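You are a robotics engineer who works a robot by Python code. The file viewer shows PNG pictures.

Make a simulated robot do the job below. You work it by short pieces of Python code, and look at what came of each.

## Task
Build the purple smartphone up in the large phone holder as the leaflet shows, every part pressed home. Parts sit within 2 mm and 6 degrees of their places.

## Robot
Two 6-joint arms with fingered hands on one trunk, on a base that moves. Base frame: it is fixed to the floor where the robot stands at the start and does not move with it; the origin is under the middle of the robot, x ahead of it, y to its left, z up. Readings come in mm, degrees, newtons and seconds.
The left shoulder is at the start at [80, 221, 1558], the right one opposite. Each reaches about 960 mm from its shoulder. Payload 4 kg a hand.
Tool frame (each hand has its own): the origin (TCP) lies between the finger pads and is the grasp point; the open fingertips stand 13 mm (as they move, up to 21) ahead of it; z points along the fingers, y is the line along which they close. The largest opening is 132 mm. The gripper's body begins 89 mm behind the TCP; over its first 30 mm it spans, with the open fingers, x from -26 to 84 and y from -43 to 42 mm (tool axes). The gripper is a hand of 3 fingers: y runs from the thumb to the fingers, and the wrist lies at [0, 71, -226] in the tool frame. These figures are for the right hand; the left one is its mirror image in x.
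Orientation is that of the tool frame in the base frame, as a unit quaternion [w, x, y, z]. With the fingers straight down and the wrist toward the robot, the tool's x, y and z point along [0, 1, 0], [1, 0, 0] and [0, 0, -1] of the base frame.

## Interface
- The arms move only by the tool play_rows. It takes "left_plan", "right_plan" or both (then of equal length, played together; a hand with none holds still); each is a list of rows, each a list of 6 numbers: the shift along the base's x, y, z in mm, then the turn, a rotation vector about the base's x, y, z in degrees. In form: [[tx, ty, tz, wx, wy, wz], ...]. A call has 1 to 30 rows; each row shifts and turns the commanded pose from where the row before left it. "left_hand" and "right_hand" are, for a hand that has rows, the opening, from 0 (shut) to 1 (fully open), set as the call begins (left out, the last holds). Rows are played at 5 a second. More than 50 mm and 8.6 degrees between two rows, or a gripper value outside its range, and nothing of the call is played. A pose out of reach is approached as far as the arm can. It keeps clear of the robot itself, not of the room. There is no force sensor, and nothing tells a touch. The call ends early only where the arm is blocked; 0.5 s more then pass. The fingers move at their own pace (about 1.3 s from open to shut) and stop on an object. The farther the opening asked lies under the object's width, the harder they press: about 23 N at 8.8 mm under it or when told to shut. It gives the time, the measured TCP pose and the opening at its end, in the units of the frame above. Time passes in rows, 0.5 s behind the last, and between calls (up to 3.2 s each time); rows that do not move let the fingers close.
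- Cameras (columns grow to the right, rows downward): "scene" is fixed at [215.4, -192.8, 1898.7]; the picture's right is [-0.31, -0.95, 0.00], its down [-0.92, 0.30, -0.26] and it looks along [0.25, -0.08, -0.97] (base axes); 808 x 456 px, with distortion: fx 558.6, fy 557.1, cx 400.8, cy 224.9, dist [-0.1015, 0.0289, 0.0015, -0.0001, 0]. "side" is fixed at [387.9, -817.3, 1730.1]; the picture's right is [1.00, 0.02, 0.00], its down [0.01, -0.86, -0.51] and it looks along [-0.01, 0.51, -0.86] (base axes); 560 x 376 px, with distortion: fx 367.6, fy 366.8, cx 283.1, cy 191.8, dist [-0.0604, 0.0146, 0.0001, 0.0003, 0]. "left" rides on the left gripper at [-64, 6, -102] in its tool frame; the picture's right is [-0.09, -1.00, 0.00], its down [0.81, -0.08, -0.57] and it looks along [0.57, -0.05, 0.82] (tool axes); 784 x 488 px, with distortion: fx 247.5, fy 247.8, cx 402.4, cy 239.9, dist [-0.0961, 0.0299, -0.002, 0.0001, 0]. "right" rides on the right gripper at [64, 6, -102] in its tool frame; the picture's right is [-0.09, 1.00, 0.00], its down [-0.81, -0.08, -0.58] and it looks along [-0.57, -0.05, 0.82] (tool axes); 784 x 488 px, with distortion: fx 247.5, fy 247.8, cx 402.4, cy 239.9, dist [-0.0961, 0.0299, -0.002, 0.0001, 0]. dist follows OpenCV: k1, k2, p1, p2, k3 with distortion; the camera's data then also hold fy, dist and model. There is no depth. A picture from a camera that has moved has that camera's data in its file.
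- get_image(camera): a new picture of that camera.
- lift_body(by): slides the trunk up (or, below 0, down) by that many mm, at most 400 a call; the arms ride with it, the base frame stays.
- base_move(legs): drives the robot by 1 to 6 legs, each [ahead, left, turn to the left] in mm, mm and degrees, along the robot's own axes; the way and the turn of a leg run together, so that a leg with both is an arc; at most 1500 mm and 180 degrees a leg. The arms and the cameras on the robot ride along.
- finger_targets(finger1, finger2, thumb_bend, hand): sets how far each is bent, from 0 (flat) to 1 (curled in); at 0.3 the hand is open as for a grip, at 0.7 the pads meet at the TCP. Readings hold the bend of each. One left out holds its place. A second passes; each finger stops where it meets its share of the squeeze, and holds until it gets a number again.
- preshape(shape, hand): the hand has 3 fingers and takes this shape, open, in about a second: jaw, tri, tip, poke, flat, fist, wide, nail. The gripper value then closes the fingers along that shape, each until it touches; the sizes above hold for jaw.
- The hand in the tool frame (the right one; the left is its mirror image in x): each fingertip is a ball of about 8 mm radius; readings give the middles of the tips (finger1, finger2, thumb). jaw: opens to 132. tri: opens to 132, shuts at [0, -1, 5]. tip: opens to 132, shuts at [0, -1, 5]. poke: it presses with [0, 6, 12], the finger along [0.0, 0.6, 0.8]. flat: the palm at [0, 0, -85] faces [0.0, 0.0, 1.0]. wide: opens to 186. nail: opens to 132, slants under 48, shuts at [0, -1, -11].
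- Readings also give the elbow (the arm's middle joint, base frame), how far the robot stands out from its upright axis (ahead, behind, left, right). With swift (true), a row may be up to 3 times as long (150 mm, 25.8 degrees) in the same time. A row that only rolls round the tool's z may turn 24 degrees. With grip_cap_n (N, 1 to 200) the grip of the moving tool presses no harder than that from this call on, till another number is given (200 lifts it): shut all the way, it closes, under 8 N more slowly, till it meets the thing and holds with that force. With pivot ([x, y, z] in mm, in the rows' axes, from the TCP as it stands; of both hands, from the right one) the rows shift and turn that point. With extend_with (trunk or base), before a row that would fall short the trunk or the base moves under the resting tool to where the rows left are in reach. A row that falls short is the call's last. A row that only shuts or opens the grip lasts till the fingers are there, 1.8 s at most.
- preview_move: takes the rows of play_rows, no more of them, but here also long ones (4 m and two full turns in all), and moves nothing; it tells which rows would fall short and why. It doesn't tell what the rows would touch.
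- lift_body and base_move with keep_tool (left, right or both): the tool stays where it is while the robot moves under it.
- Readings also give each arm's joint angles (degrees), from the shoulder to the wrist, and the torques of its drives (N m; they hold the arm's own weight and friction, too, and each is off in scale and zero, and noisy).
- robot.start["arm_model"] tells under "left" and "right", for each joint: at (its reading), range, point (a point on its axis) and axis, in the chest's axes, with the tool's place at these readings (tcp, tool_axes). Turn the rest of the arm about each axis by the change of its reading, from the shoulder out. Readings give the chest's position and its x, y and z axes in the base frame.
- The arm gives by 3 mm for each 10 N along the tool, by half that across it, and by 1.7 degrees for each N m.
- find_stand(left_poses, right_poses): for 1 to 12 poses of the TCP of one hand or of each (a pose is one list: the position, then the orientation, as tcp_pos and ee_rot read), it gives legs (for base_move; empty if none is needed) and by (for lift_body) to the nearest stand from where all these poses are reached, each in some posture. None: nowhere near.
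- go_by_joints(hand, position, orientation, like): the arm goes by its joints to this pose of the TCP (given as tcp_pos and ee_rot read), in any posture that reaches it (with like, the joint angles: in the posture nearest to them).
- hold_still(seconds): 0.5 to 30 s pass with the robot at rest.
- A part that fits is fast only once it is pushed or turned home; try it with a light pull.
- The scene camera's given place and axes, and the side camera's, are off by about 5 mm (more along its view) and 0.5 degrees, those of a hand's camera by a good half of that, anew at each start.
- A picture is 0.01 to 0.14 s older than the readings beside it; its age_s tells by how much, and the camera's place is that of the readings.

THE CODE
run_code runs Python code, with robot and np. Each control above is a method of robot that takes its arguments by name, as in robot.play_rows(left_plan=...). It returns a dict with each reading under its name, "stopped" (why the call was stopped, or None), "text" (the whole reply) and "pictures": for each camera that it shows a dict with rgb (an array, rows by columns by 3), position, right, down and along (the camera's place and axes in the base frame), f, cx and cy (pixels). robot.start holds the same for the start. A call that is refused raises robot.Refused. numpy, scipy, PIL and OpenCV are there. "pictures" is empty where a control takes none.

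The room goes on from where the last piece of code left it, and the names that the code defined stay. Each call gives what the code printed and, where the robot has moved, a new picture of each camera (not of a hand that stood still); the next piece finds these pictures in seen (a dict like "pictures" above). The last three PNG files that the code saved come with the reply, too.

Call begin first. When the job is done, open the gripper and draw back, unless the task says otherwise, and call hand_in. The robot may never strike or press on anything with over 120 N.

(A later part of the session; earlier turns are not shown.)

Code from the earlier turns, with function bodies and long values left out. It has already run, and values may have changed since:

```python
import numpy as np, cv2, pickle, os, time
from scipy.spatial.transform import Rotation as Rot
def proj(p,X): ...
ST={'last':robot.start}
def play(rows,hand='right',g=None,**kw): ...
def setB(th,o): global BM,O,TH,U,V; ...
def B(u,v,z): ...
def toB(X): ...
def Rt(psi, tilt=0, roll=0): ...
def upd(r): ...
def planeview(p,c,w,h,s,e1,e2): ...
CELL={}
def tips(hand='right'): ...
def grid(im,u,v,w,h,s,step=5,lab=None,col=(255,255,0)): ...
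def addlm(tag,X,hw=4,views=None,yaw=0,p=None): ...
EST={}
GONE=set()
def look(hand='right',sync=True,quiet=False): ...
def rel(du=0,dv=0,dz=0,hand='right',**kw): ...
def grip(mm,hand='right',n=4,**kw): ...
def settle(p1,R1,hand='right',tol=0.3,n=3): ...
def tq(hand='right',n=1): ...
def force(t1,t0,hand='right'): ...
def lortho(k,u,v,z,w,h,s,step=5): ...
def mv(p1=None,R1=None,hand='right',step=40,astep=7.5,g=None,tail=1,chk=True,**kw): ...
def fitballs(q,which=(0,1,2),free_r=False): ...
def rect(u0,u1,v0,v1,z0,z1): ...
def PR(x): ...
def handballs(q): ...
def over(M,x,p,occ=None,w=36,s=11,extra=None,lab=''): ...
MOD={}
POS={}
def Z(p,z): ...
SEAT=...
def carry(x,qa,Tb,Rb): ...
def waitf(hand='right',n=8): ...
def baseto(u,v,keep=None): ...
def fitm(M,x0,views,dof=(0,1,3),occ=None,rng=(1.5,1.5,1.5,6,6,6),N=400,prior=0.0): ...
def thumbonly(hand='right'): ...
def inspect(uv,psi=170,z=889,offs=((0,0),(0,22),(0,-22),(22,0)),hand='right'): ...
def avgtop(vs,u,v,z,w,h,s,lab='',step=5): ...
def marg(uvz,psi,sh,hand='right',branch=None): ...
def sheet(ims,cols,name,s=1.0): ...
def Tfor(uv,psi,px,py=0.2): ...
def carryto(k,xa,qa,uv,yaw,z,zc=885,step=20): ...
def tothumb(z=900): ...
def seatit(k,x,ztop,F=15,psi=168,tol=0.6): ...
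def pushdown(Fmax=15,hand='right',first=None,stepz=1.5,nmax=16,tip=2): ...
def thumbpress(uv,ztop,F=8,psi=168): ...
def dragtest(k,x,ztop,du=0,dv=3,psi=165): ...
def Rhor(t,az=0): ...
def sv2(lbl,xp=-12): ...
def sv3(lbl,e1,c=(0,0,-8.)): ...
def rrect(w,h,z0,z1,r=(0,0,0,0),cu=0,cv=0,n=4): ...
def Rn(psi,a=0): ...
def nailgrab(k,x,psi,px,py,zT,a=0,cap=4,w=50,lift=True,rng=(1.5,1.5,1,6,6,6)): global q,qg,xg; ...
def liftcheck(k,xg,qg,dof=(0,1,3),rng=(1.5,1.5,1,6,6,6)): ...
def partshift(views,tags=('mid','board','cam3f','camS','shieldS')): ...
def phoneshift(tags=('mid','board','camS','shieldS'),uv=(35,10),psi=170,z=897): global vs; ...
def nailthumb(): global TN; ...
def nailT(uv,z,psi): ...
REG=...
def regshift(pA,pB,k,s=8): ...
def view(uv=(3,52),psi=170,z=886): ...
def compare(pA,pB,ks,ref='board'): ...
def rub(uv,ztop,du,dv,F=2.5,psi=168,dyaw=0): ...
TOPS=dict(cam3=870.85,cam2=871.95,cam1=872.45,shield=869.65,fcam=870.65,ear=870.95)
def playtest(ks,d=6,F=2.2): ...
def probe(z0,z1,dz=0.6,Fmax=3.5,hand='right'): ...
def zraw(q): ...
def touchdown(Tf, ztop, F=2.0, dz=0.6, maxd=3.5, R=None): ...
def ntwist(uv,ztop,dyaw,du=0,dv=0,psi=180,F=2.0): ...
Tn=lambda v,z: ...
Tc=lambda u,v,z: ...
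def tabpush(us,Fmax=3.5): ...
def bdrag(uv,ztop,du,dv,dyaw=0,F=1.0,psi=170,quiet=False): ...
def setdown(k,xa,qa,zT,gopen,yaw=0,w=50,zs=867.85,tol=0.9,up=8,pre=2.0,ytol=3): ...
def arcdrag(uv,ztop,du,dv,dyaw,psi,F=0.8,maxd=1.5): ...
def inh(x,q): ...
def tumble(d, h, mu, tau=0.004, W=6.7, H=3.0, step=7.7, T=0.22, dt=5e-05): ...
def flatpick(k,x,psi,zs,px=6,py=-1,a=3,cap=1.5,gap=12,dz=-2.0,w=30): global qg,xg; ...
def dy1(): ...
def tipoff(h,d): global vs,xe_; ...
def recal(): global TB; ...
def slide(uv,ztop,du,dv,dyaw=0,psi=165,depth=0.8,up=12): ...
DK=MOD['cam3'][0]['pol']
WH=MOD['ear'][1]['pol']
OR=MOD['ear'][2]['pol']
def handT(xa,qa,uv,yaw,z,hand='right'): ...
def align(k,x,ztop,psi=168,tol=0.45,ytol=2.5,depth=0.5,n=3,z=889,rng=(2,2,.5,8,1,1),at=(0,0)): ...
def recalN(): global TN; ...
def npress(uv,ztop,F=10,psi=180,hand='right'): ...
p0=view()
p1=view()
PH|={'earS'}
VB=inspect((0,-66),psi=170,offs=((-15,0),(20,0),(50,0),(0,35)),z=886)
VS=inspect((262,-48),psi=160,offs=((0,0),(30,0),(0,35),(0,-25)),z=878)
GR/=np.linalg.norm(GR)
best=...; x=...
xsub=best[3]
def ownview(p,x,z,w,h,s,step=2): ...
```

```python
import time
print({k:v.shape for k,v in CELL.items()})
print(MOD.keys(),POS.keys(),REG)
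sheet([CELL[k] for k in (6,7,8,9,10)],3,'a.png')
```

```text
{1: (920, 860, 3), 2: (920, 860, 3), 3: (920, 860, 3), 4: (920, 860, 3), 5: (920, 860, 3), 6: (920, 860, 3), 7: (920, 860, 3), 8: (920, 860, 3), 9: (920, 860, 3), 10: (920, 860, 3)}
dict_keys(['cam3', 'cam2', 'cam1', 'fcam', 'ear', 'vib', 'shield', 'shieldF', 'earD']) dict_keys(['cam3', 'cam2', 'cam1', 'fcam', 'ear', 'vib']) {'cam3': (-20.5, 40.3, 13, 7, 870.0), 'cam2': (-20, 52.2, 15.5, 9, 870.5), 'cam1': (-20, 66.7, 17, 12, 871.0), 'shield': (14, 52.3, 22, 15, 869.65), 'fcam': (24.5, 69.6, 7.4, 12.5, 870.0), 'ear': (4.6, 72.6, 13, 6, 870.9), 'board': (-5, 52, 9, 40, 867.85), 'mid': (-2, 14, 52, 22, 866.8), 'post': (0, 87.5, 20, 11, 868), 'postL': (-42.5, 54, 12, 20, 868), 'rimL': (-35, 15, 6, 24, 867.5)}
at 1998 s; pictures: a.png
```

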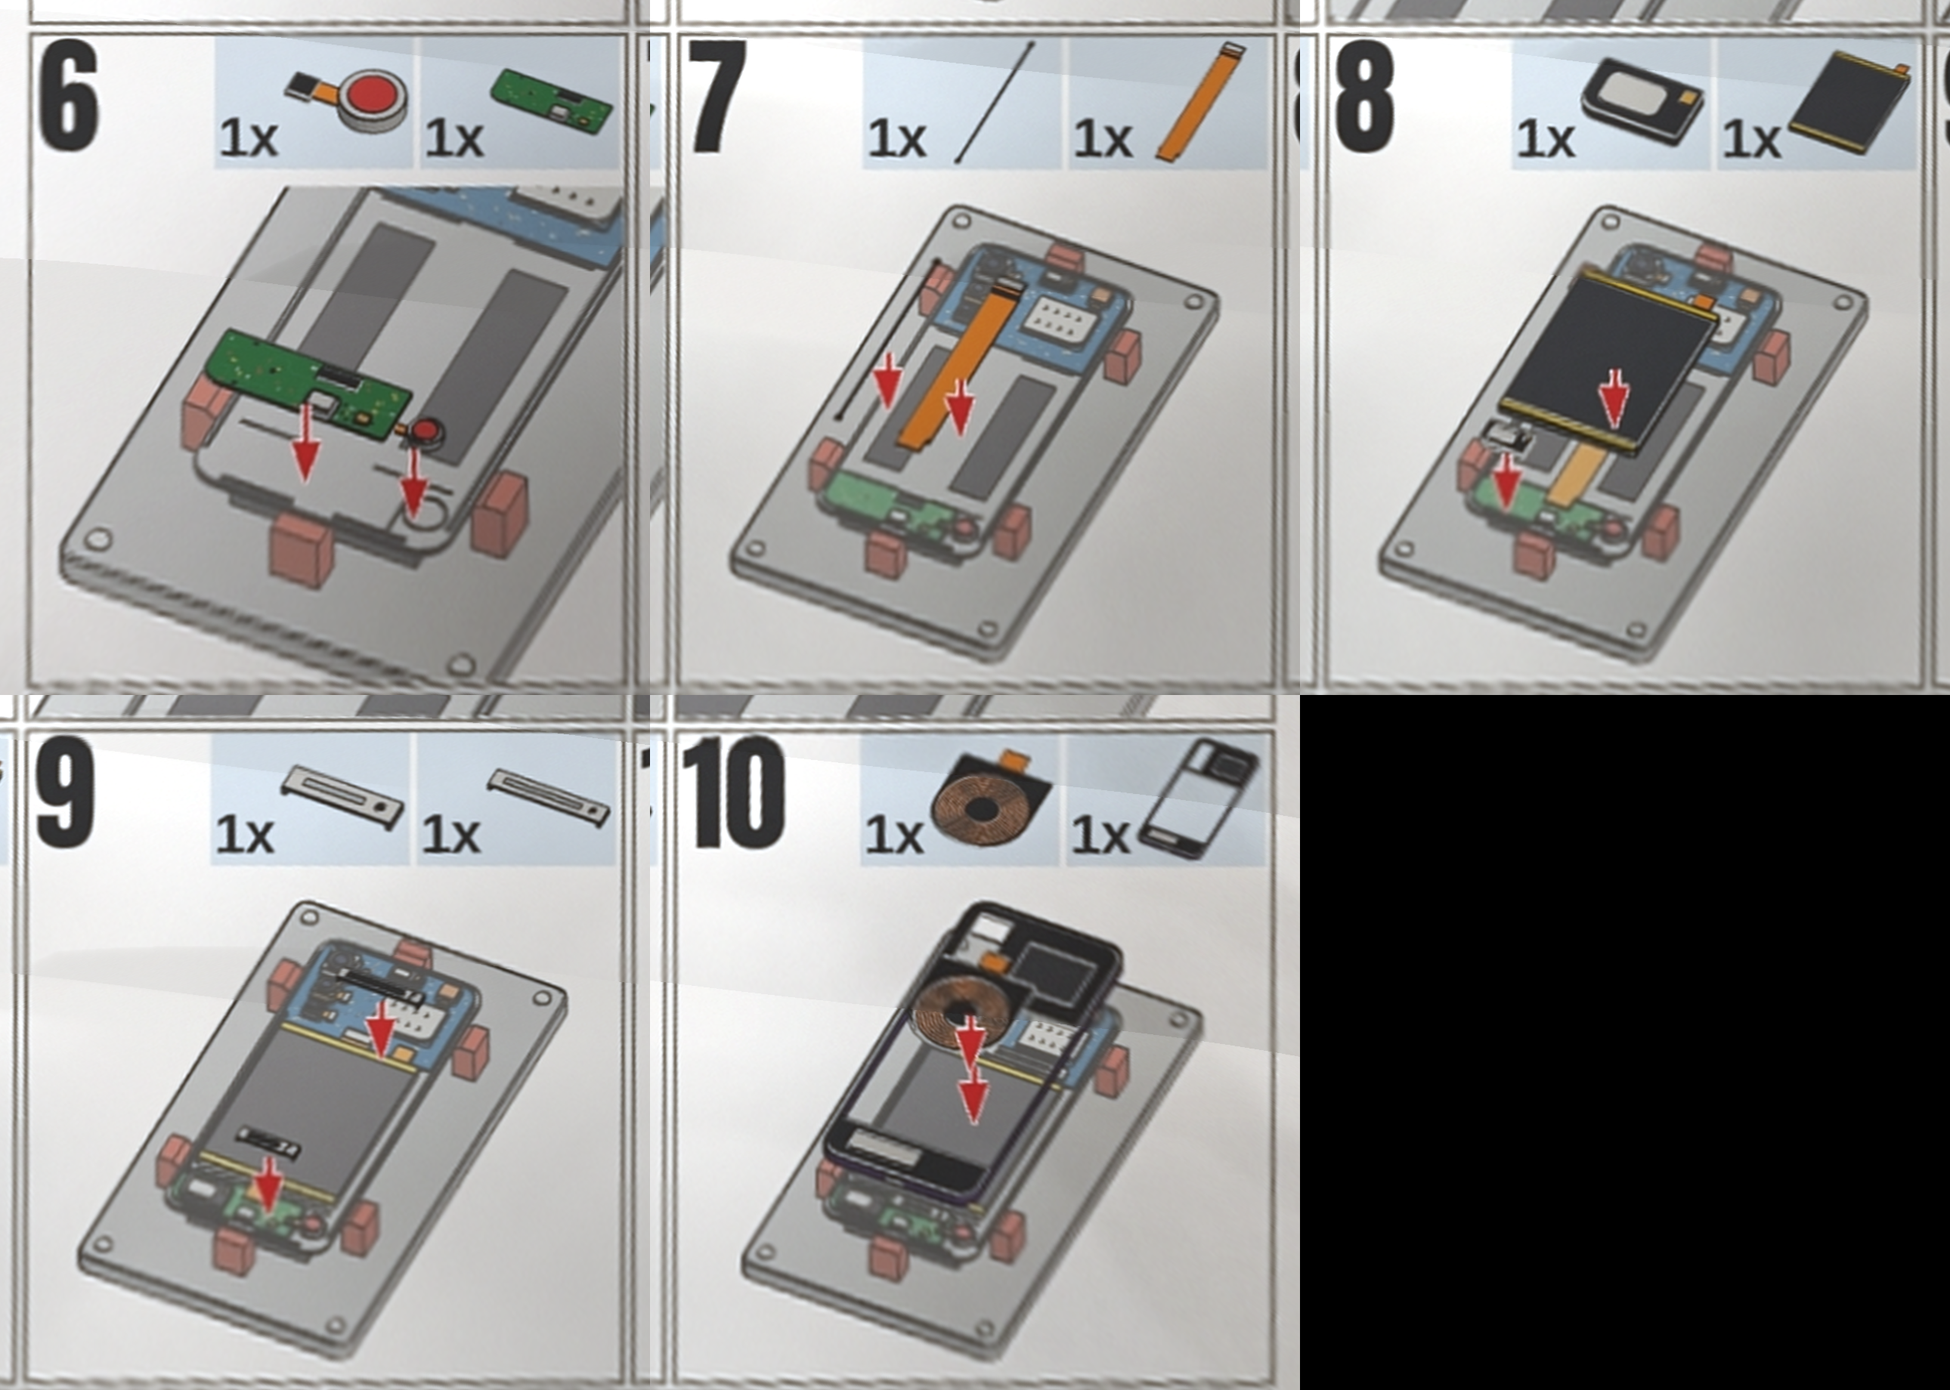

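```python
print(len(VS),[toB(p['position']) for p in VS])
print(MOD['vib'],MOD['ear'])
ims=[avgtop(VS,261.4,-49.5,853.1,80,50,10,'sub'),avgtop(VS,261.4,-49.5,851.9,80,50,10,'sub'),lortho(7,0,-65,867.8,80,50,10),lortho(8,0,-65,867.8,80,50,10)]
sheet(ims,2,'a.png')
print(EST['right'][0],toB(EST['right'][0]))
```

```text
4 [array([270.13, -51.52, 981.74]), array([299.23, -50.23, 980.43]), array([269.47, -17.  , 980.87]), array([269.55, -73.37, 981.14])]
[{'P': array([[ 5.  ,  0.  ],
       [ 4.76,  1.55],
       [ 4.05,  2.94],
       [ 2.94,  4.05],
       [ 1.55,  4.76],
       [ 0.  ,  5.  ],
       [-1.55,  4.76],
       [-2.94,  4.05],
       [-4.05,  2.94],
       [-4.76,  1.55],
       [-5.  ,  0.  ],
       [-4.76, -1.55],
       [-4.05, -2.94],
       [-2.94, -4.05],
       [-1.55, -4.76],
       [-0.  , -5.  ],
       [ 1.55, -4.76],
       [ 2.94, -4.05],
       [ 4.05, -2.94],
       [ 4.76, -1.55]]), 'z0': 0, 'z1': np.float64(3.0), 'pol': array([0.58, 0.58, 0.58])}, {'P': array([[ 3.4 ,  0.  ],
       [ 3.23,  1.05],
       [ 2.75,  2.  ],
       [ 2.  ,  2.75],
       [ 1.05,  3.23],
       [ 0.  ,  3.4 ],
       [-1.05,  3.23],
       [-2.  ,  2.75],
       [-2.75,  2.  ],
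       [-3.23,  1.05],
       [-3.4 ,  0.  ],
       [-3.23, -1.05],
       [-2.75, -2.  ],
       [-2.  , -2.75],
       [-1.05, -3.23],
       [-0.  , -3.4 ],
       [ 1.05, -3.23],
       [ 2.  , -2.75],
       [ 2.75, -2.  ],
       [ 3.23, -1.05]]), 'z0': 3, 'z1': np.float64(3.2), 'pol': array([ 0. , -0.7, -0.7])}, {'P': array([[-12. ,  -3.8],
       [ -8. ,  -3.8],
       [ -8. ,   0. ],
       [-12. ,   0. ]]), 'z0': 1.8, 'z1': 2.5, 'pol': array([-0.58, -0.58, -0.58])}] [{'P': array([[-6.9 , -2.1 ],
       [-6.55, -2.95],
       [-5.7 , -3.3 ],
       [ 5.7 , -3.3 ],
       [ 6.55, -2.95],
       [ 6.9 , -2.1 ],
       [ 6.9 ,  2.1 ],
       [ 6.55,  2.95],
       [ 5.7 ,  3.3 ],
       [-5.7 ,  3.3 ],
       [-6.55,  2.95],
       [-6.9 ,  2.1 ]]), 'z0': 0, 'z1': 3.0, 'pol': array([-0.58, -0.58, -0.58])}, {'P': array([[-5.75, -1.2 ],
       [-5.46, -1.91],
       [-4.75, -2.2 ],
       [ 0.75, -2.2 ],
       [ 1.46, -1.91],
       [ 1.75, -1.2 ],
       [ 1.75,  1.2 ],
       [ 1.46,  1.91],
       [ 0.75,  2.2 ],
       [-4.75,  2.2 ],
       [-5.46,  1.91],
       [-5.75,  1.2 ]]), 'z0': 3.0, 'z1': 3.1, 'pol': array([0.58, 0.58, 0.58])}, {'P': array([[ 3.6 , -1.75],
       [ 6.2 , -1.75],
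       [ 6.2 ,  1.75],
       [ 3.6 ,  1.75]]), 'z0': 3.0, 'z1': 3.1, 'pol': array([ 0.8,  0.1, -0.6])}]
[ 437.58 -442.86  878.15] [210.19 -47.09 878.15]
at 1998 s; pictures: a.png
```

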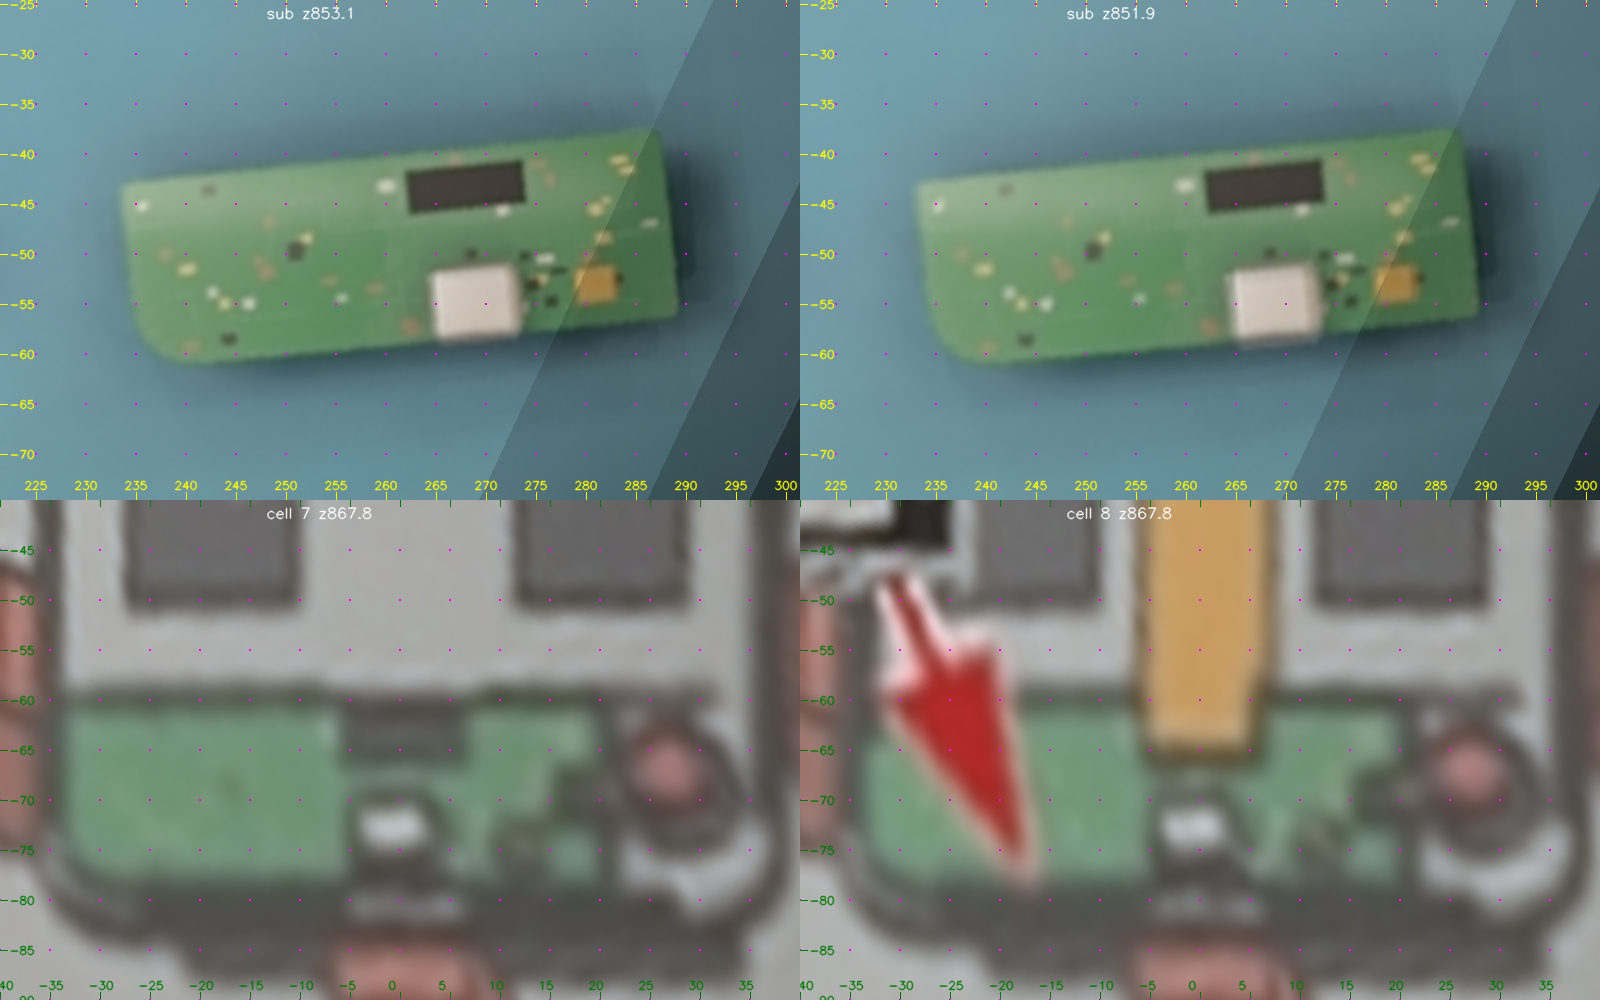

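```python
def wp(m,p): m['pol']=np.array(p,float); return m
print(DK,WH,OR)
MOD['sub']=[wp(rrect(54.5,19,0,1,r=(6,0,0,0)),[0,0,0]),wp(rect(7.3-5.85,7.3+5.85,5.6-2.1,5.6+2.1,1,1.5),DK),wp(rect(7.3-4.25,7.3+4.25,-9.3,-2.55,1,3.8),WH),wp(rect(17.4,21.4,-7.2,-3.6,1,2),OR)]
xs=fitm(MOD['sub'],[261.4,-49.5,852.1,5.4],VS,rng=(1,1,1,2,1,1)); print(xs,fitm.score)
sheet([over(MOD['sub'],xs,p,w=70,s=10) for p in VS],2,'a.png')
for bu in (100,135,160):
    print(bu,marg((268.6,-49,859.3),185.4,(bu,-478,1553)),marg((0.5,-70,882),180,(bu,-478,1553)),marg((135,-104,860),180,(bu,-478,1553)))
print(ST['last']['right_joint angles'] if 'right_joint angles' in ST['last'] else ST['last'].keys())
```

```text
[-0.58 -0.58 -0.58] [0.58 0.58 0.58] [ 0.8  0.1 -0.6]
[261.31 -49.48 852.1    5.6    0.     0.  ] (0.7, 823)
100 (-3, -174, 93) (54, -117, 77) (44, -127, 92)
135 (7, -164, 92) (53, -114, 71) (49, -122, 89)
160 (14, -158, 91) (52, -111, 66) (52, -119, 86)
[-19.8, -10.6, 0.0, 94.6, -30.2, -55.5, -128.9]
at 1998 s; pictures: a.png
```

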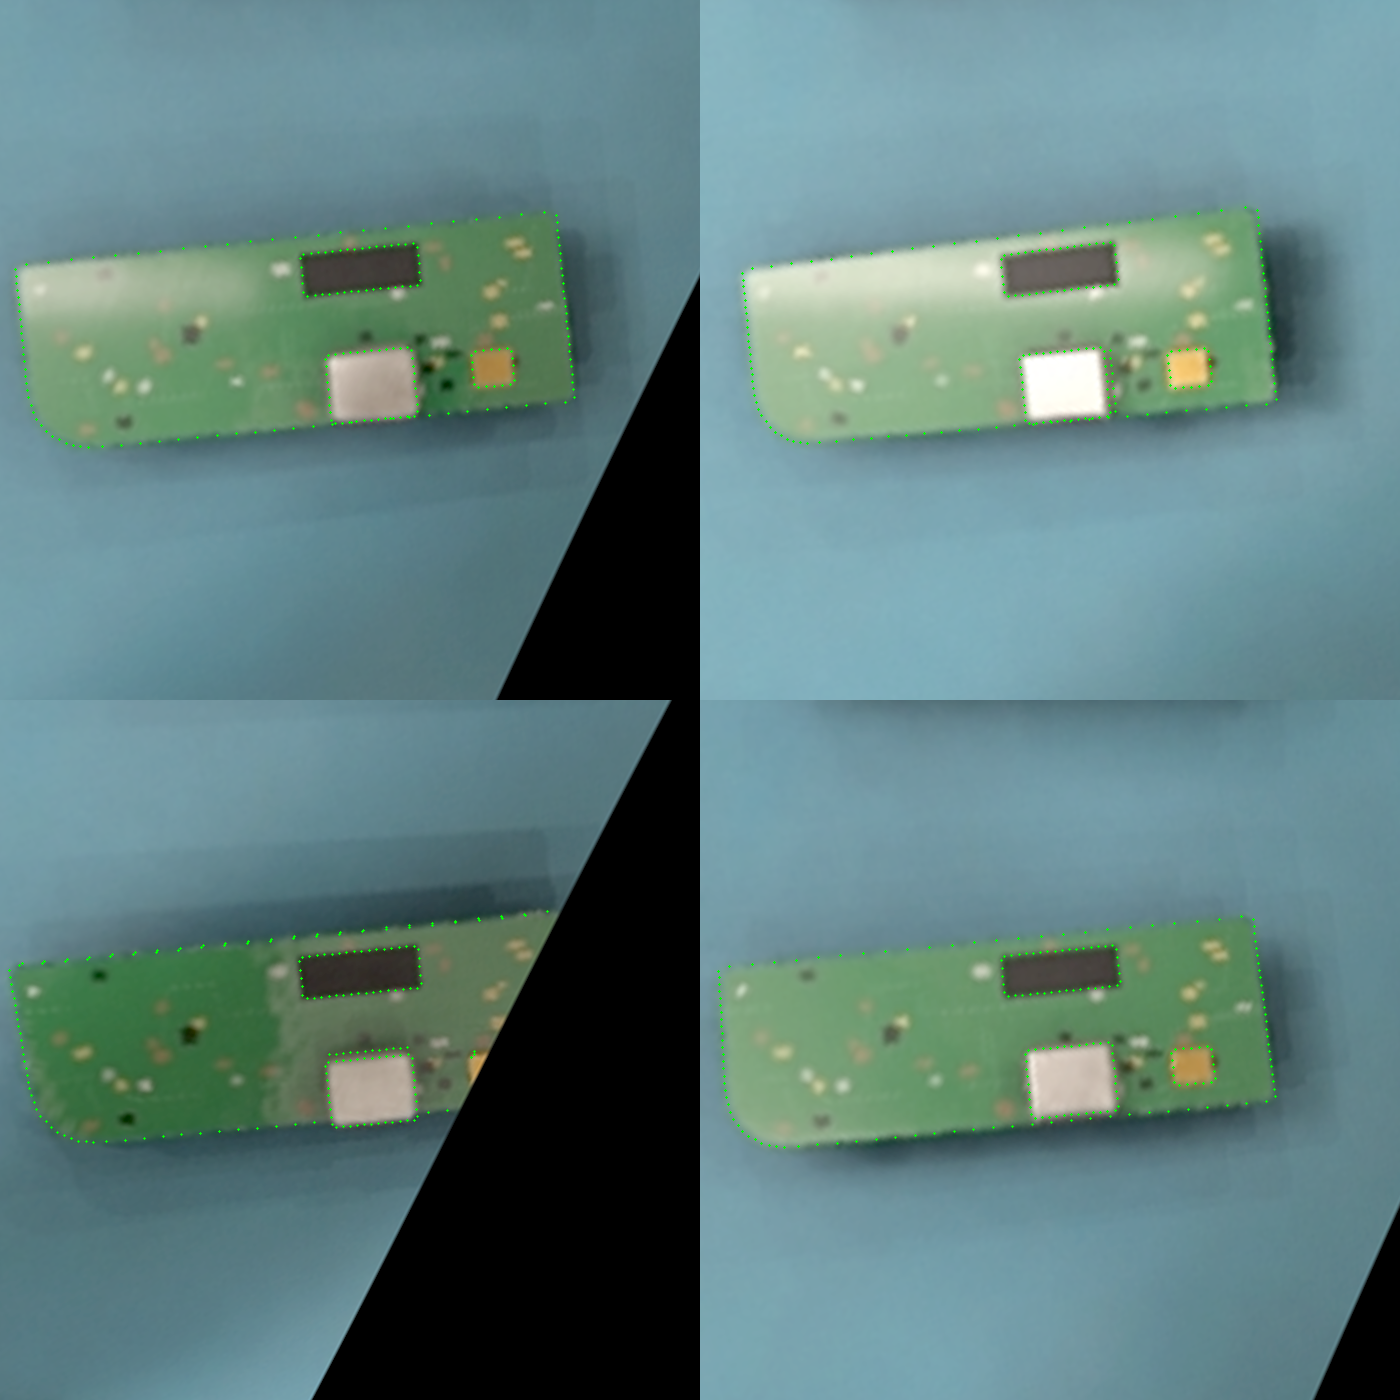

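```python
rel(dz=35,step=20); upd(robot.preshape(shape='jaw',hand='right')); grip(34,n=6,grip_cap_n=10); waitf(); tips()
baseto(160,-478,keep='both')
psi=180+xs[3]; R=Rt(psi)
def ptof(x,du,dv): return x[:2]+Rot.from_euler('z',x[3],degrees=True).as_matrix()[:2,:2]@np.array([du,dv])
c=ptof(xs,7.2,0); print(c)
mv(B(*c,890),R,step=25,tail=2); q=look(); tips()
mv(B(*c,870),R,step=8,tail=2); q=look(); 
x=fitm(MOD['sub'],xs,[q],occ='own',N=60); print(x,fitm.score)
sheet([over(MOD['sub'],x,q,handballs(q),w=90,s=10)],1,'a.png')
```

```text
jaw 33.2 [[12.1, 25.2, 5.3], [-12.0, 24.5, 5.4], [0.1, -26.0, 3.8]] [0.6, 0.6, 0.6]
jaw 33.2 [[12.1, 25.2, 5.3], [-12.0, 24.5, 5.4], [0.1, -26.0, 3.8]] [0.6, 0.6, 0.6]
chest [ 159.6  -478.45 1554.7 ]
[268.48 -48.77]
look r 1020 T [267.57 -48.97 890.82] dev [-0.91 -0.2   0.82] rot [0.04 0.14 0.02] n 16 sz 0.13
jaw 33.2 [[12.1, 25.2, 5.3], [-12.0, 24.5, 5.4], [0.1, -26.0, 3.8]] [0.6, 0.6, 0.6]
look r 1021 T [268.89 -48.94 870.26] dev [ 0.42 -0.17  0.26] rot [ 0.02  0.17 -0.  ] n 18 sz 0.12
[261.34 -49.39 852.1    5.52   0.     0.  ] (0.78, 247)
at 2009 s; pictures: scene, right, side, a.png
```

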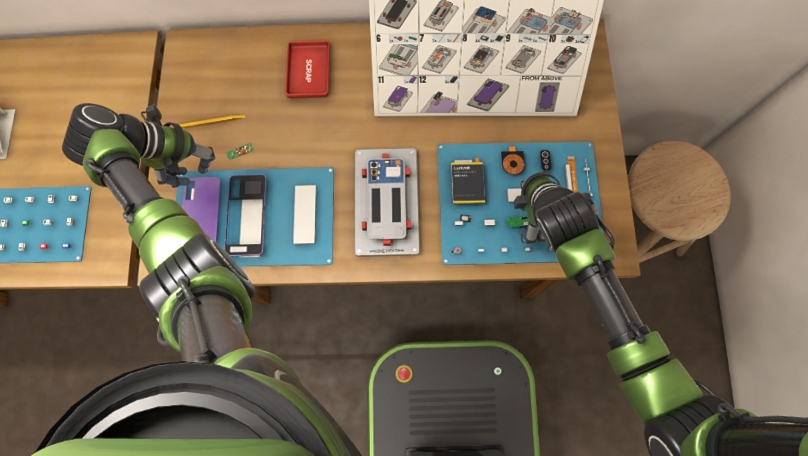

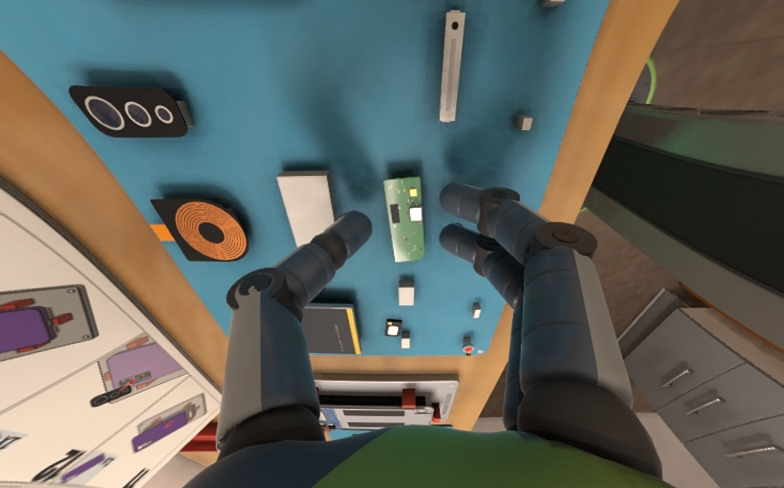

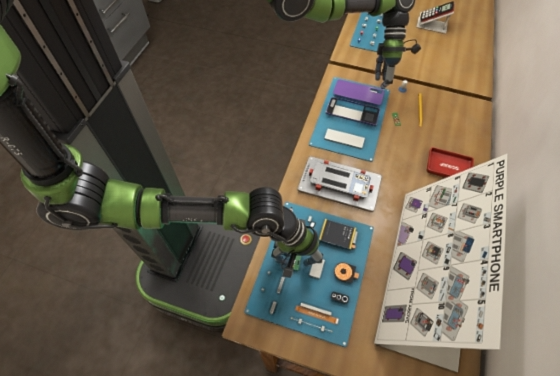

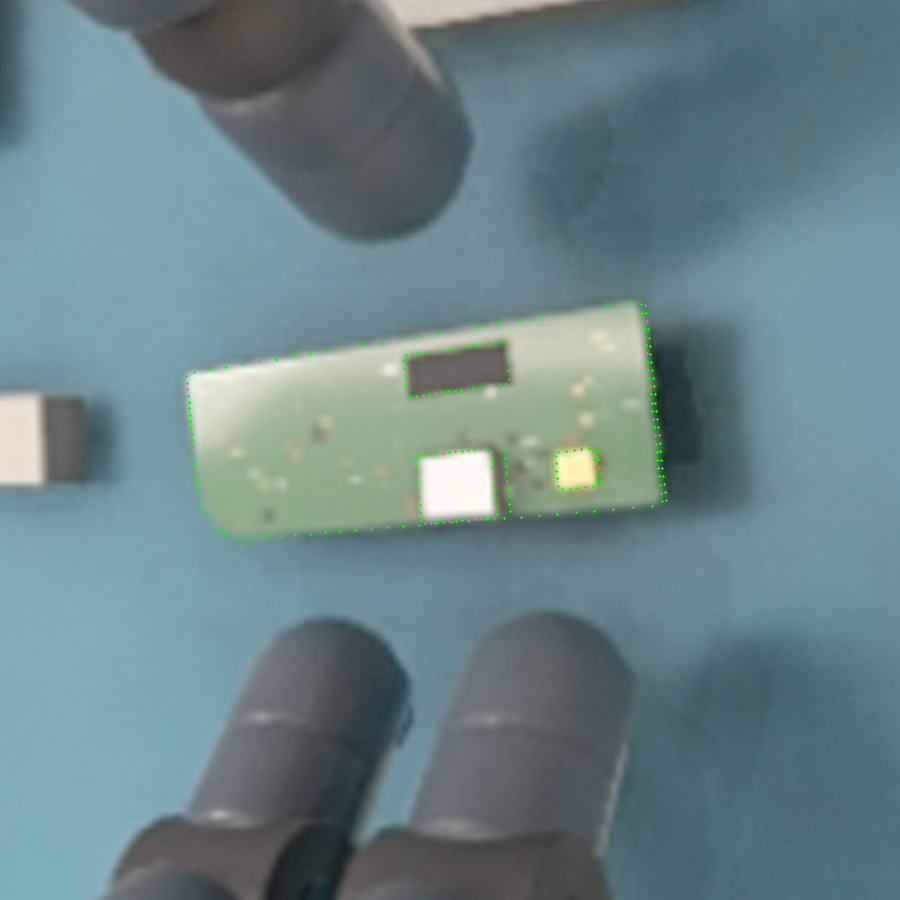

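```python
grip(27,n=4); tips(); c=ptof(x,7.2,0.4); R=Rt(180+x[3])
mv(B(*c,862),R,step=3,tail=2); look(); t0=tq(); q=settle(B(*c,859.3),R,tol=0.3,n=4); print(force(tq(),t0))
im0=over(MOD['sub'],x,q,handballs(q),w=80,s=10)
grip(0,n=8,grip_cap_n=4); waitf(); q=look(sync=False); qg=q
xg=fitm(MOD['sub'],x,[q],occ='own',N=60); print(xg,fitm.score); im1=over(MOD['sub'],xg,q,handballs(q),w=80,s=10)
xg6=fitm(MOD['sub'],xg,[q],dof=(0,1,3,4,5),occ='own',N=60); print(xg6,fitm.score)
sheet([im0,im1],2,'a.png')
```

```text
jaw 25.6 [[11.4, 22.4, 4.9], [-12.0, 20.4, 5.9], [-0.4, -22.8, 3.8]] [0.62, 0.62, 0.62]
look r 1022 T [268.05 -48.27 861.62] dev [-0.43  0.03 -0.38] rot [-0.03 -0.43  0.08] n 17 sz 0.11
settle r 1026 T [269.25 -48.4  859.13] err [ 0.78 -0.1  -0.17] rot [ 0.26 -0.05 -0.4 ] n 15 it 3
[ 0.09 -0.1   1.2 ]
jaw 14.8 [[12.0, 15.6, 4.8], [-11.4, 16.3, 4.9], [0.0, -16.5, 4.6]] [0.65, 0.65, 0.66]
look r 1027 T [269.09 -48.39 859.26] dev [-0.16  0.    0.13] rot [ 0.05 -0.03 -0.04] n 15 sz 0.11
[260.92 -49.01 852.1    3.84   0.     0.  ] (0.82, 218)
[260.91 -49.09 852.1    3.85  -2.31   0.28] (0.82, 220)
at 2017 s; pictures: scene, right, side, a.png
```

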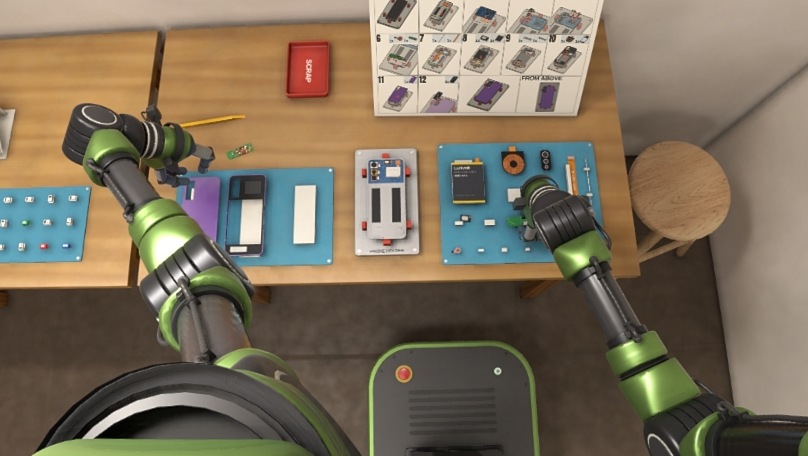

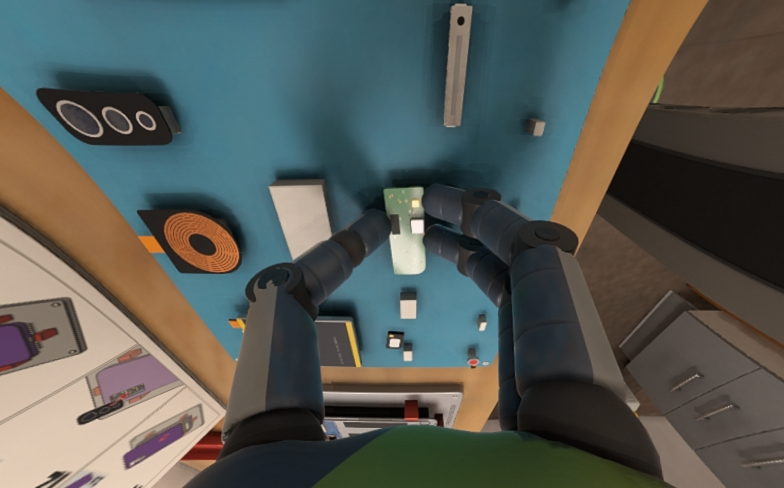

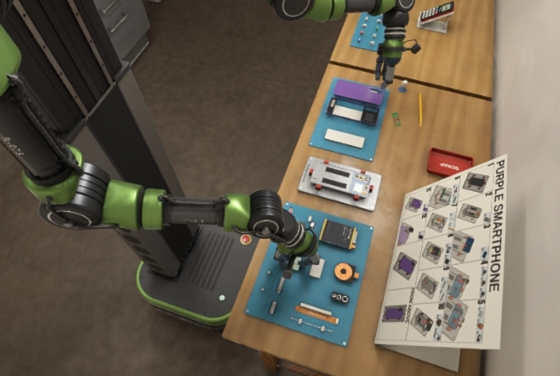

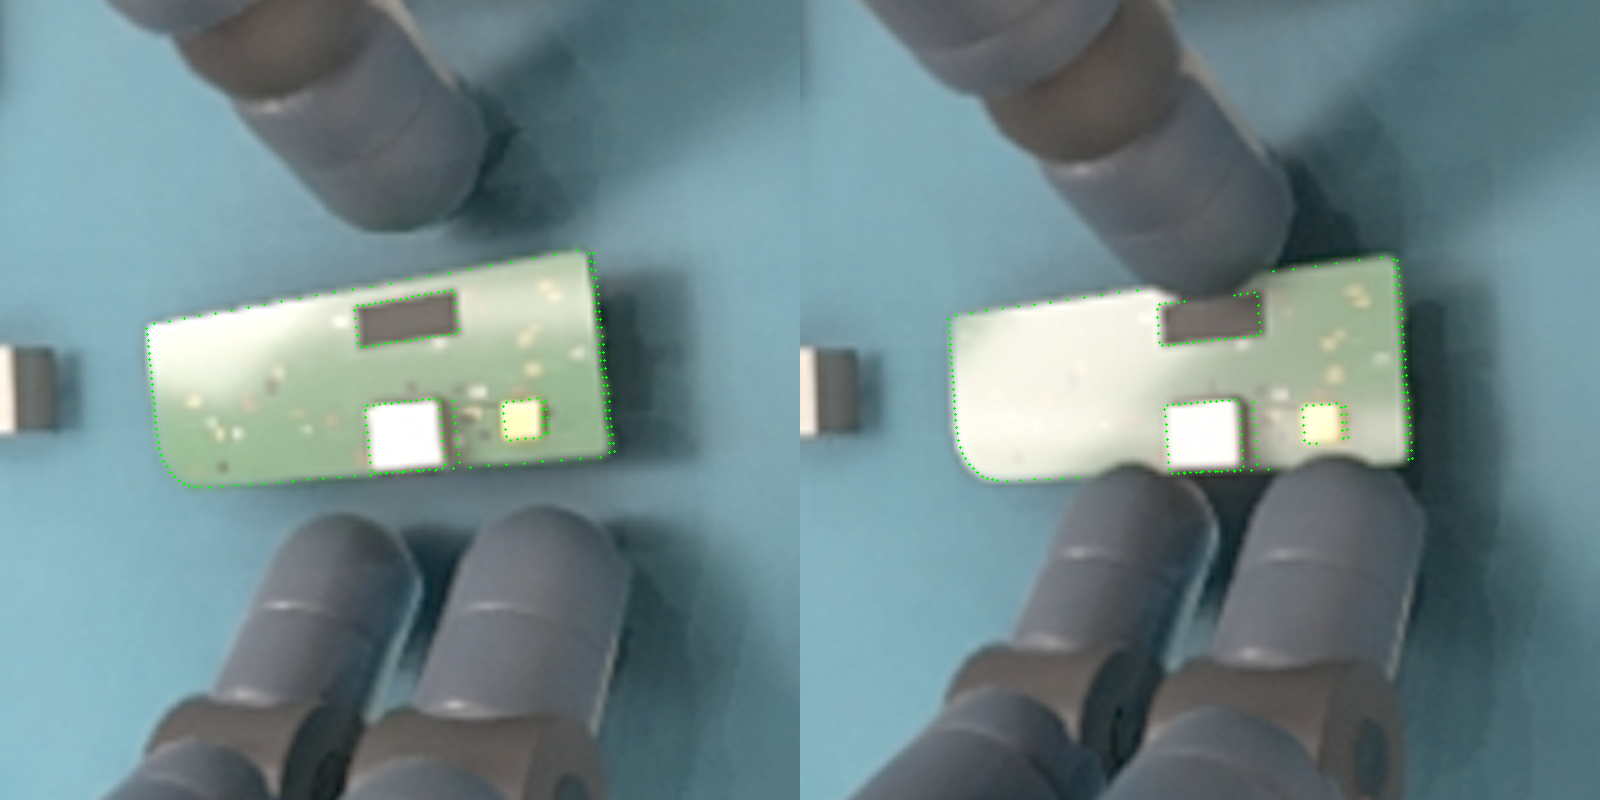

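```python
GONE.add('sub')
rel(dz=3,step=1,tail=1); rel(dz=5,step=2,tail=2); q=look(); tips()
xe=carry(xg,qg,q['T'],q['R']); xh=fitm(MOD['sub'],xe,[q],dof=(0,1,2,3,4,5),occ='own',rng=(1.5,1.5,2,3,6,6)); print(xe,xh,fitm.score)
xh3=fitm(MOD['sub'],xe,[q],occ='own',N=60); print(xh3,fitm.score)
sheet([over(MOD['sub'],xh3,q,handballs(q),w=80,s=10)],1,'a.png')
```

```text
look r 1028 T [269.49 -49.42 866.07] dev [ 0.24 -1.03 -1.06] rot [ 0.08 -0.02 -0.07] n 13 sz 0.12
jaw 4.4 [[12.7, 11.1, 5.1], [-12.6, 9.5, 4.7], [0.1, -8.8, 3.3]] [0.69, 0.7, 0.69]
[261.33 -50.03 858.91   3.81   0.03   0.  ] [260.55 -48.09 861.78  -5.62  11.71   5.99] (0.37, 147)
[260.46 -48.64 858.91  -4.95   0.03   0.  ] (0.33, 119)
at 2020 s; pictures: scene, right, side, a.png
```

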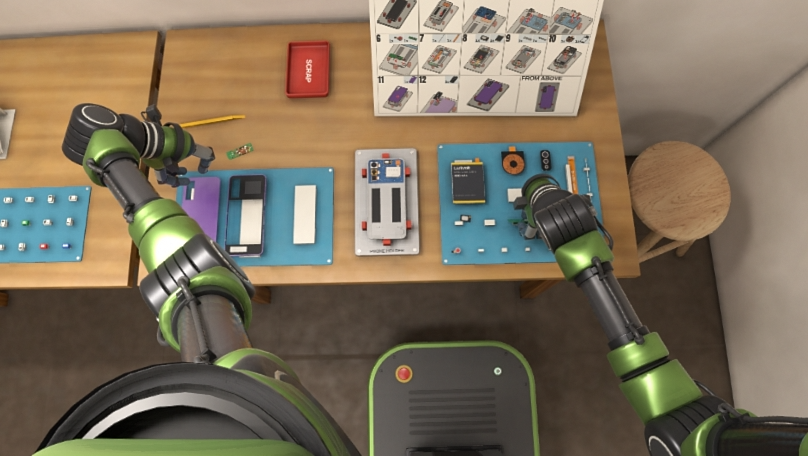

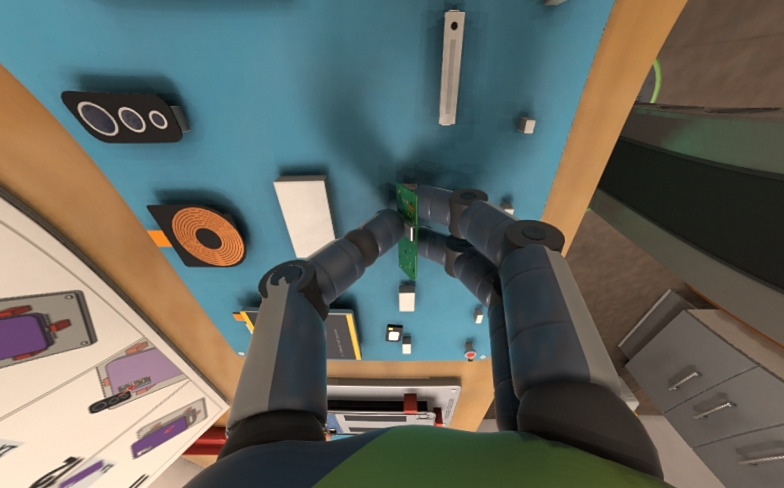

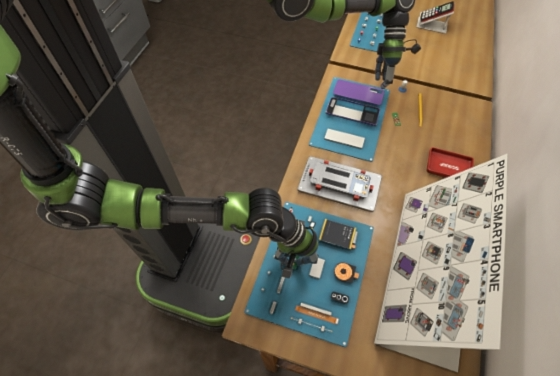

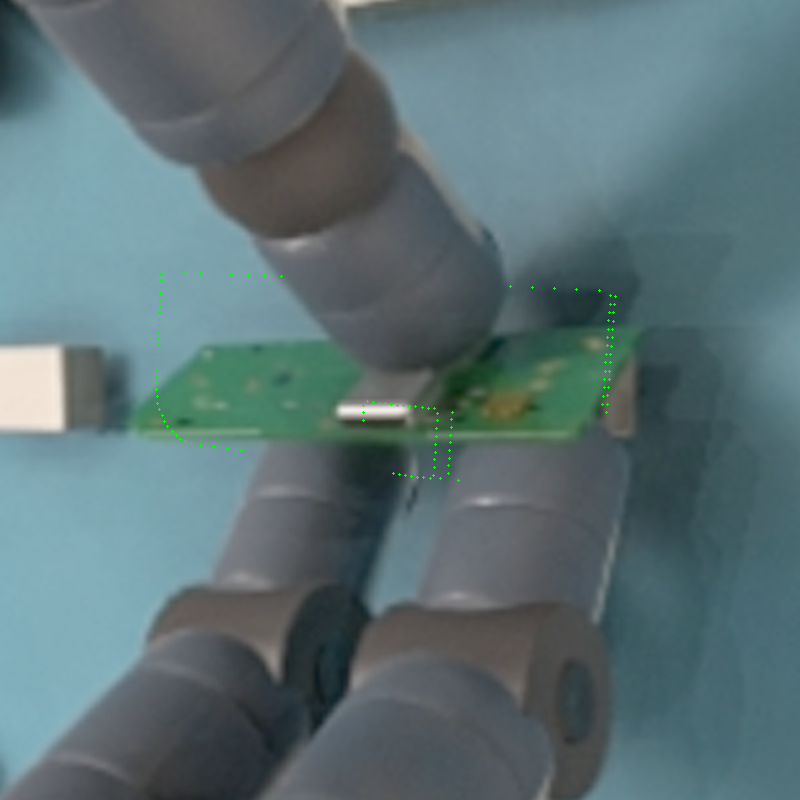

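```python
best=[]
for roll in (-80,-70,-60):
  for z0 in (858,861):
    xx=fitm(MOD['sub'],[261.3,-48,z0,4,roll,0],[q],dof=(0,1,2,3,4,5),occ='own',rng=(2,2,2,3,6,4),N=300); print(xx,fitm.score); best.append((fitm.score[0],xx))
xx=max(best,key=lambda t:t[0])[1]
sheet([over(MOD['sub'],xx,q,handballs(q),w=70,s=14)],1,'a.png')
```

```text
[258.36 -51.16 860.66   9.63 -81.26   1.81] (0.35, 226)
[257.87 -50.41 862.42   3.15 -70.68  -2.89] (0.38, 234)
[260.72 -49.98 858.28   3.55 -63.75   3.81] (0.49, 226)
[260.39 -49.94 857.64   2.91 -63.91   3.67] (0.5, 212)
[260.12 -49.96 857.25   3.   -63.94   3.87] (0.51, 208)
[260.15 -49.96 857.29   3.01 -63.96   3.88] (0.5, 212)
at 2020 s; pictures: a.png
```

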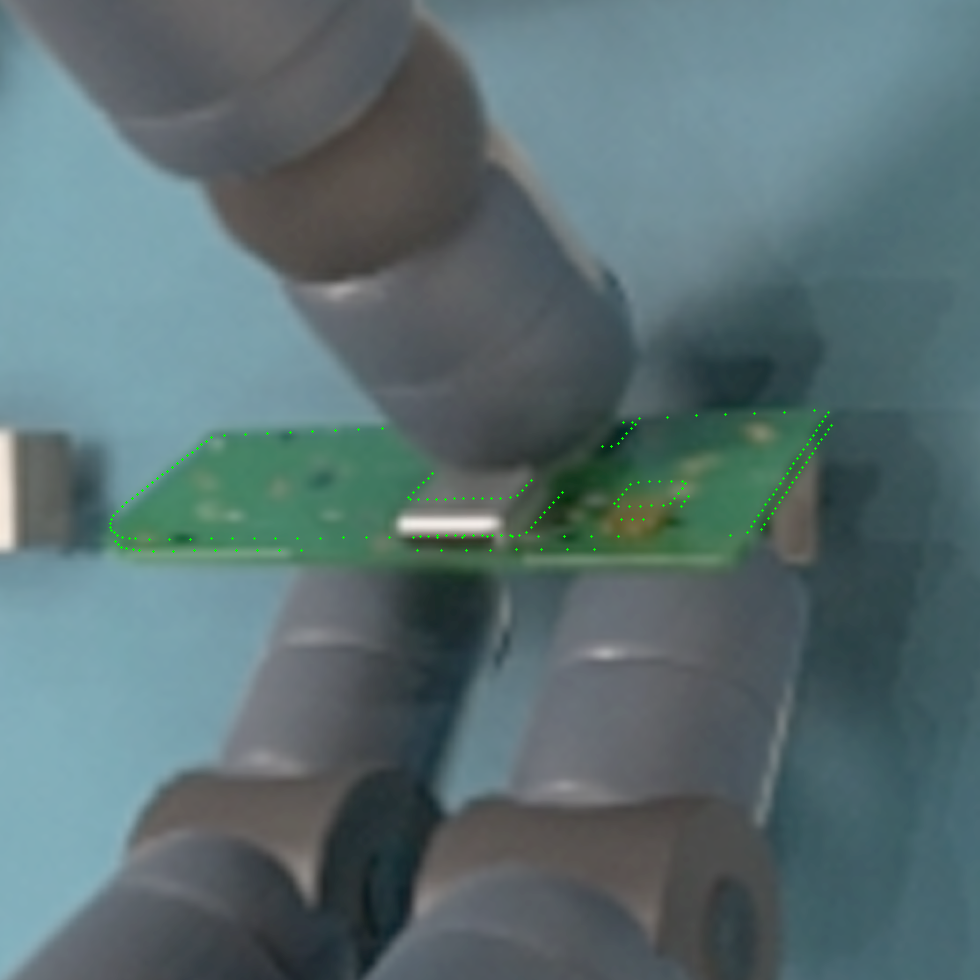

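```python
from scipy.optimize import least_squares
def overrays(M,x,p,w,s,pts):
    c=B(*x[:3])+PR(x)@np.r_[np.mean([m['P'].mean(0) for m in M],0),1]; d=c-p['position']; d/=np.linalg.norm(d); e1=U-d*(U@d); e1/=np.linalg.norm(e1); e2=np.cross(-d,e1); n=int(w*s)
    return np.array([c+(a-(n-1)/2)/s*e1-(b-(n-1)/2)/s*e2 for a,b in pts])
def pnp(p,W,P3,x0,dof=(0,1,2,3,4,5)):
    uv=proj(p,W); dof=list(dof); x0=np.array(x0,float)
    def f(y):
        x=x0.copy(); x[dof]=y; return (proj(p,np.array(P3)@PR(x).T+B(*x[:3]))-uv).ravel()
    so=least_squares(f,x0[dof]); x=x0.copy(); x[dof]=so.x; print('res',np.round(so.fun,1)); return x
W_=overrays(MOD['sub'],xx,q,70,14,[(211,434),(829,412),(742,553),(630,517),(398,516),(502,516)])
x6=pnp(q,W_,[(-27.25,9.5,1),(27.25,9.5,1),(27.25,-9.5,1),(19.4,-5.4,2),(3.05,-9.3,3.8),(11.55,-9.3,3.8)],xx); print(x6)
x7=fitm(MOD['sub'],x6,[q],dof=(0,1,2,3,4,5),occ='own',rng=(.5,.5,.5,1,2,1),N=30); print(x7,fitm.score)
for x_ in (x6,x7):
    P=np.array([(-27.25,9.5,0),(27.25,9.5,0),(-27.25,9.5,1),(27.25,9.5,1),(27.25,-9.5,0),(-21,-9.5,0)])@PR(x_).T+B(*x_[:3]); print(np.round([toB(p) for p in P],1)); print(np.round((P-q['T'])@q['R'],1))
    print('ball dist',[np.round(PR(x_).T@(q['T']+q['R']@np.array(t)-B(*x_[:3])),1) for t in q['tips']])
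sheet([over(MOD['sub'],x7,q,handballs(q),w=70,s=14)],1,'a.png')
```

```text
res [ 0.1  0.   0.1  0.2  0.5  0.9 -1.  -1.5  0.2  0.5  0.1 -0.2]
[260.79 -50.55 859.07   1.57 -60.75   1.85]
[260.05 -50.81 858.32  -1.18 -58.01  -0.9 ] (0.56, 190)
[[233.3 -46.2 851.5]
 [287.8 -45.6 850.1]
 [233.3 -45.4 852. ]
 [287.8 -44.7 850.5]
 [288.3 -54.9 866.6]
 [240.1 -55.4 867.9]]
[[-35.8  -6.3  14.5]
 [ 18.5  -2.1  16.1]
 [-35.7  -7.1  14.1]
 [ 18.6  -3.   15.6]
 [ 18.3   7.1  -0.6]
 [-29.8   3.4  -1.9]]
ball dist [array([22.2, -6.6, -6.7]), array([-3.2, -6.4, -7.1]), array([ 8. ,  1.3, 10.5])]
[[233.  -45.4 849.9]
 [287.5 -46.1 850.6]
 [233.  -44.6 850.4]
 [287.5 -45.3 851.2]
 [287.1 -56.2 866.7]
 [238.9 -55.6 866.1]]
[[-36.   -7.1  16.1]
 [ 18.2  -1.6  15.5]
 [-36.   -8.   15.6]
 [ 18.3  -2.4  15. ]
 [ 17.    8.3  -0.7]
 [-31.    3.4  -0.1]]
ball dist [array([23.2, -6.3, -5.7]), array([-2.1, -7.4, -6.2]), array([ 8.7,  1.7, 11.1])]
at 2020 s; pictures: a.png
```

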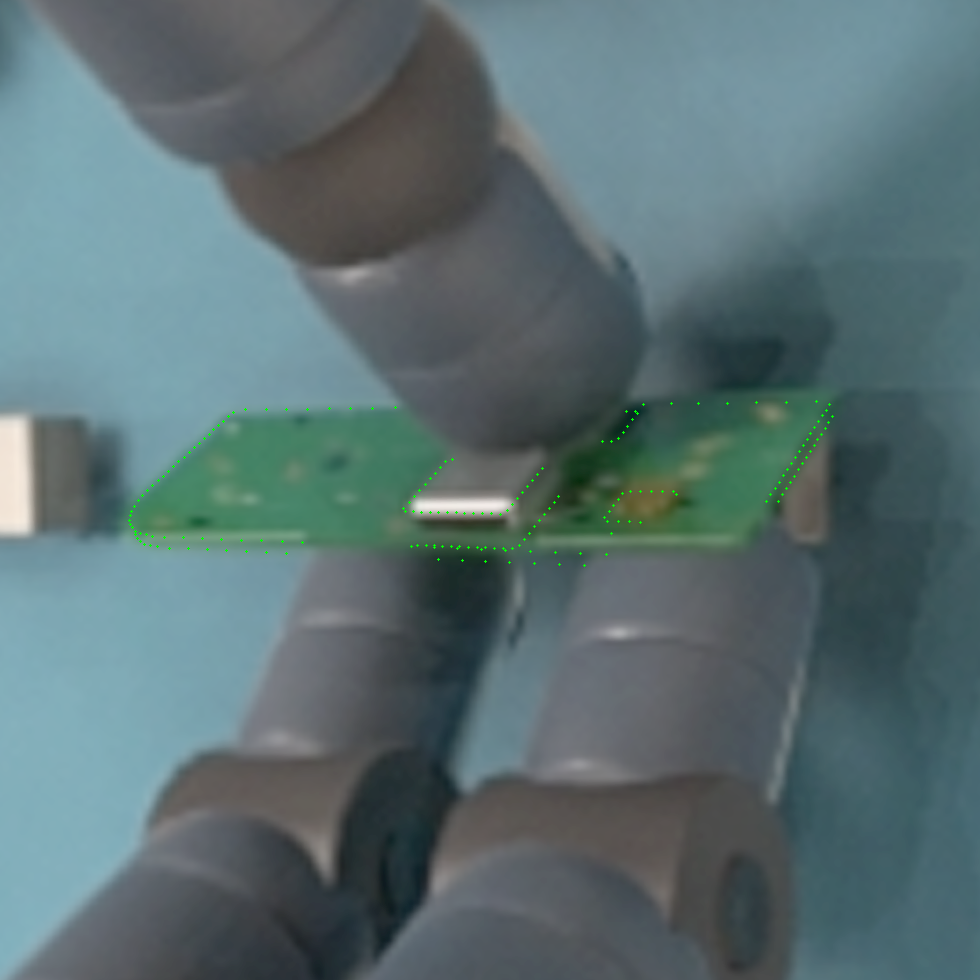

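```python
xa=x6.copy(); qa=q
rel(dz=6,step=2,tail=1); q=look(quiet=True); tips()
rel(dz=22,step=6,tail=1); q=look(quiet=True); tips()
xe=carry(xa,qa,q['T'],q['R']); print(xe)
def fit6(k,xe,q,rng=(1.5,1.5,1.5,3,8,3),n=3):
    b=[]
    for d in np.linspace(-1,1,n):
        x0=xe.copy(); x0[4]+=d*rng[4]*.6; x_=fitm(MOD[k],x0,[q],dof=(0,1,2,3,4,5),occ='own',rng=rng,N=250); b.append((fitm.score[0],x_)); print('  ',x_,fitm.score)
    return max(b,key=lambda t:t[0])[1]
xh=fit6('sub',xe,q)
sheet([over(MOD['sub'],xe,q,handballs(q),w=70,s=13),over(MOD['sub'],xh,q,handballs(q),w=70,s=13)],2,'a.png')
```

```text
jaw 4.5 [[12.7, 11.1, 5.1], [-12.8, 7.5, 4.3], [0.1, -8.8, 3.3]] [0.69, 0.7, 0.69]
jaw 4.5 [[12.7, 11.1, 5.1], [-12.8, 7.5, 4.3], [0.1, -8.8, 3.3]] [0.69, 0.7, 0.69]
[260.39 -49.9  886.77   1.66 -60.72   1.92]
   [260.63 -50.44 887.53  -0.23 -60.32   0.56] (0.64, 215)
   [260.63 -50.44 887.53  -0.23 -60.32   0.55] (0.64, 214)
   [260.61 -50.44 887.47  -0.3  -60.27   0.5 ] (0.64, 214)
at 2022 s; pictures: scene, right, side, a.png
```

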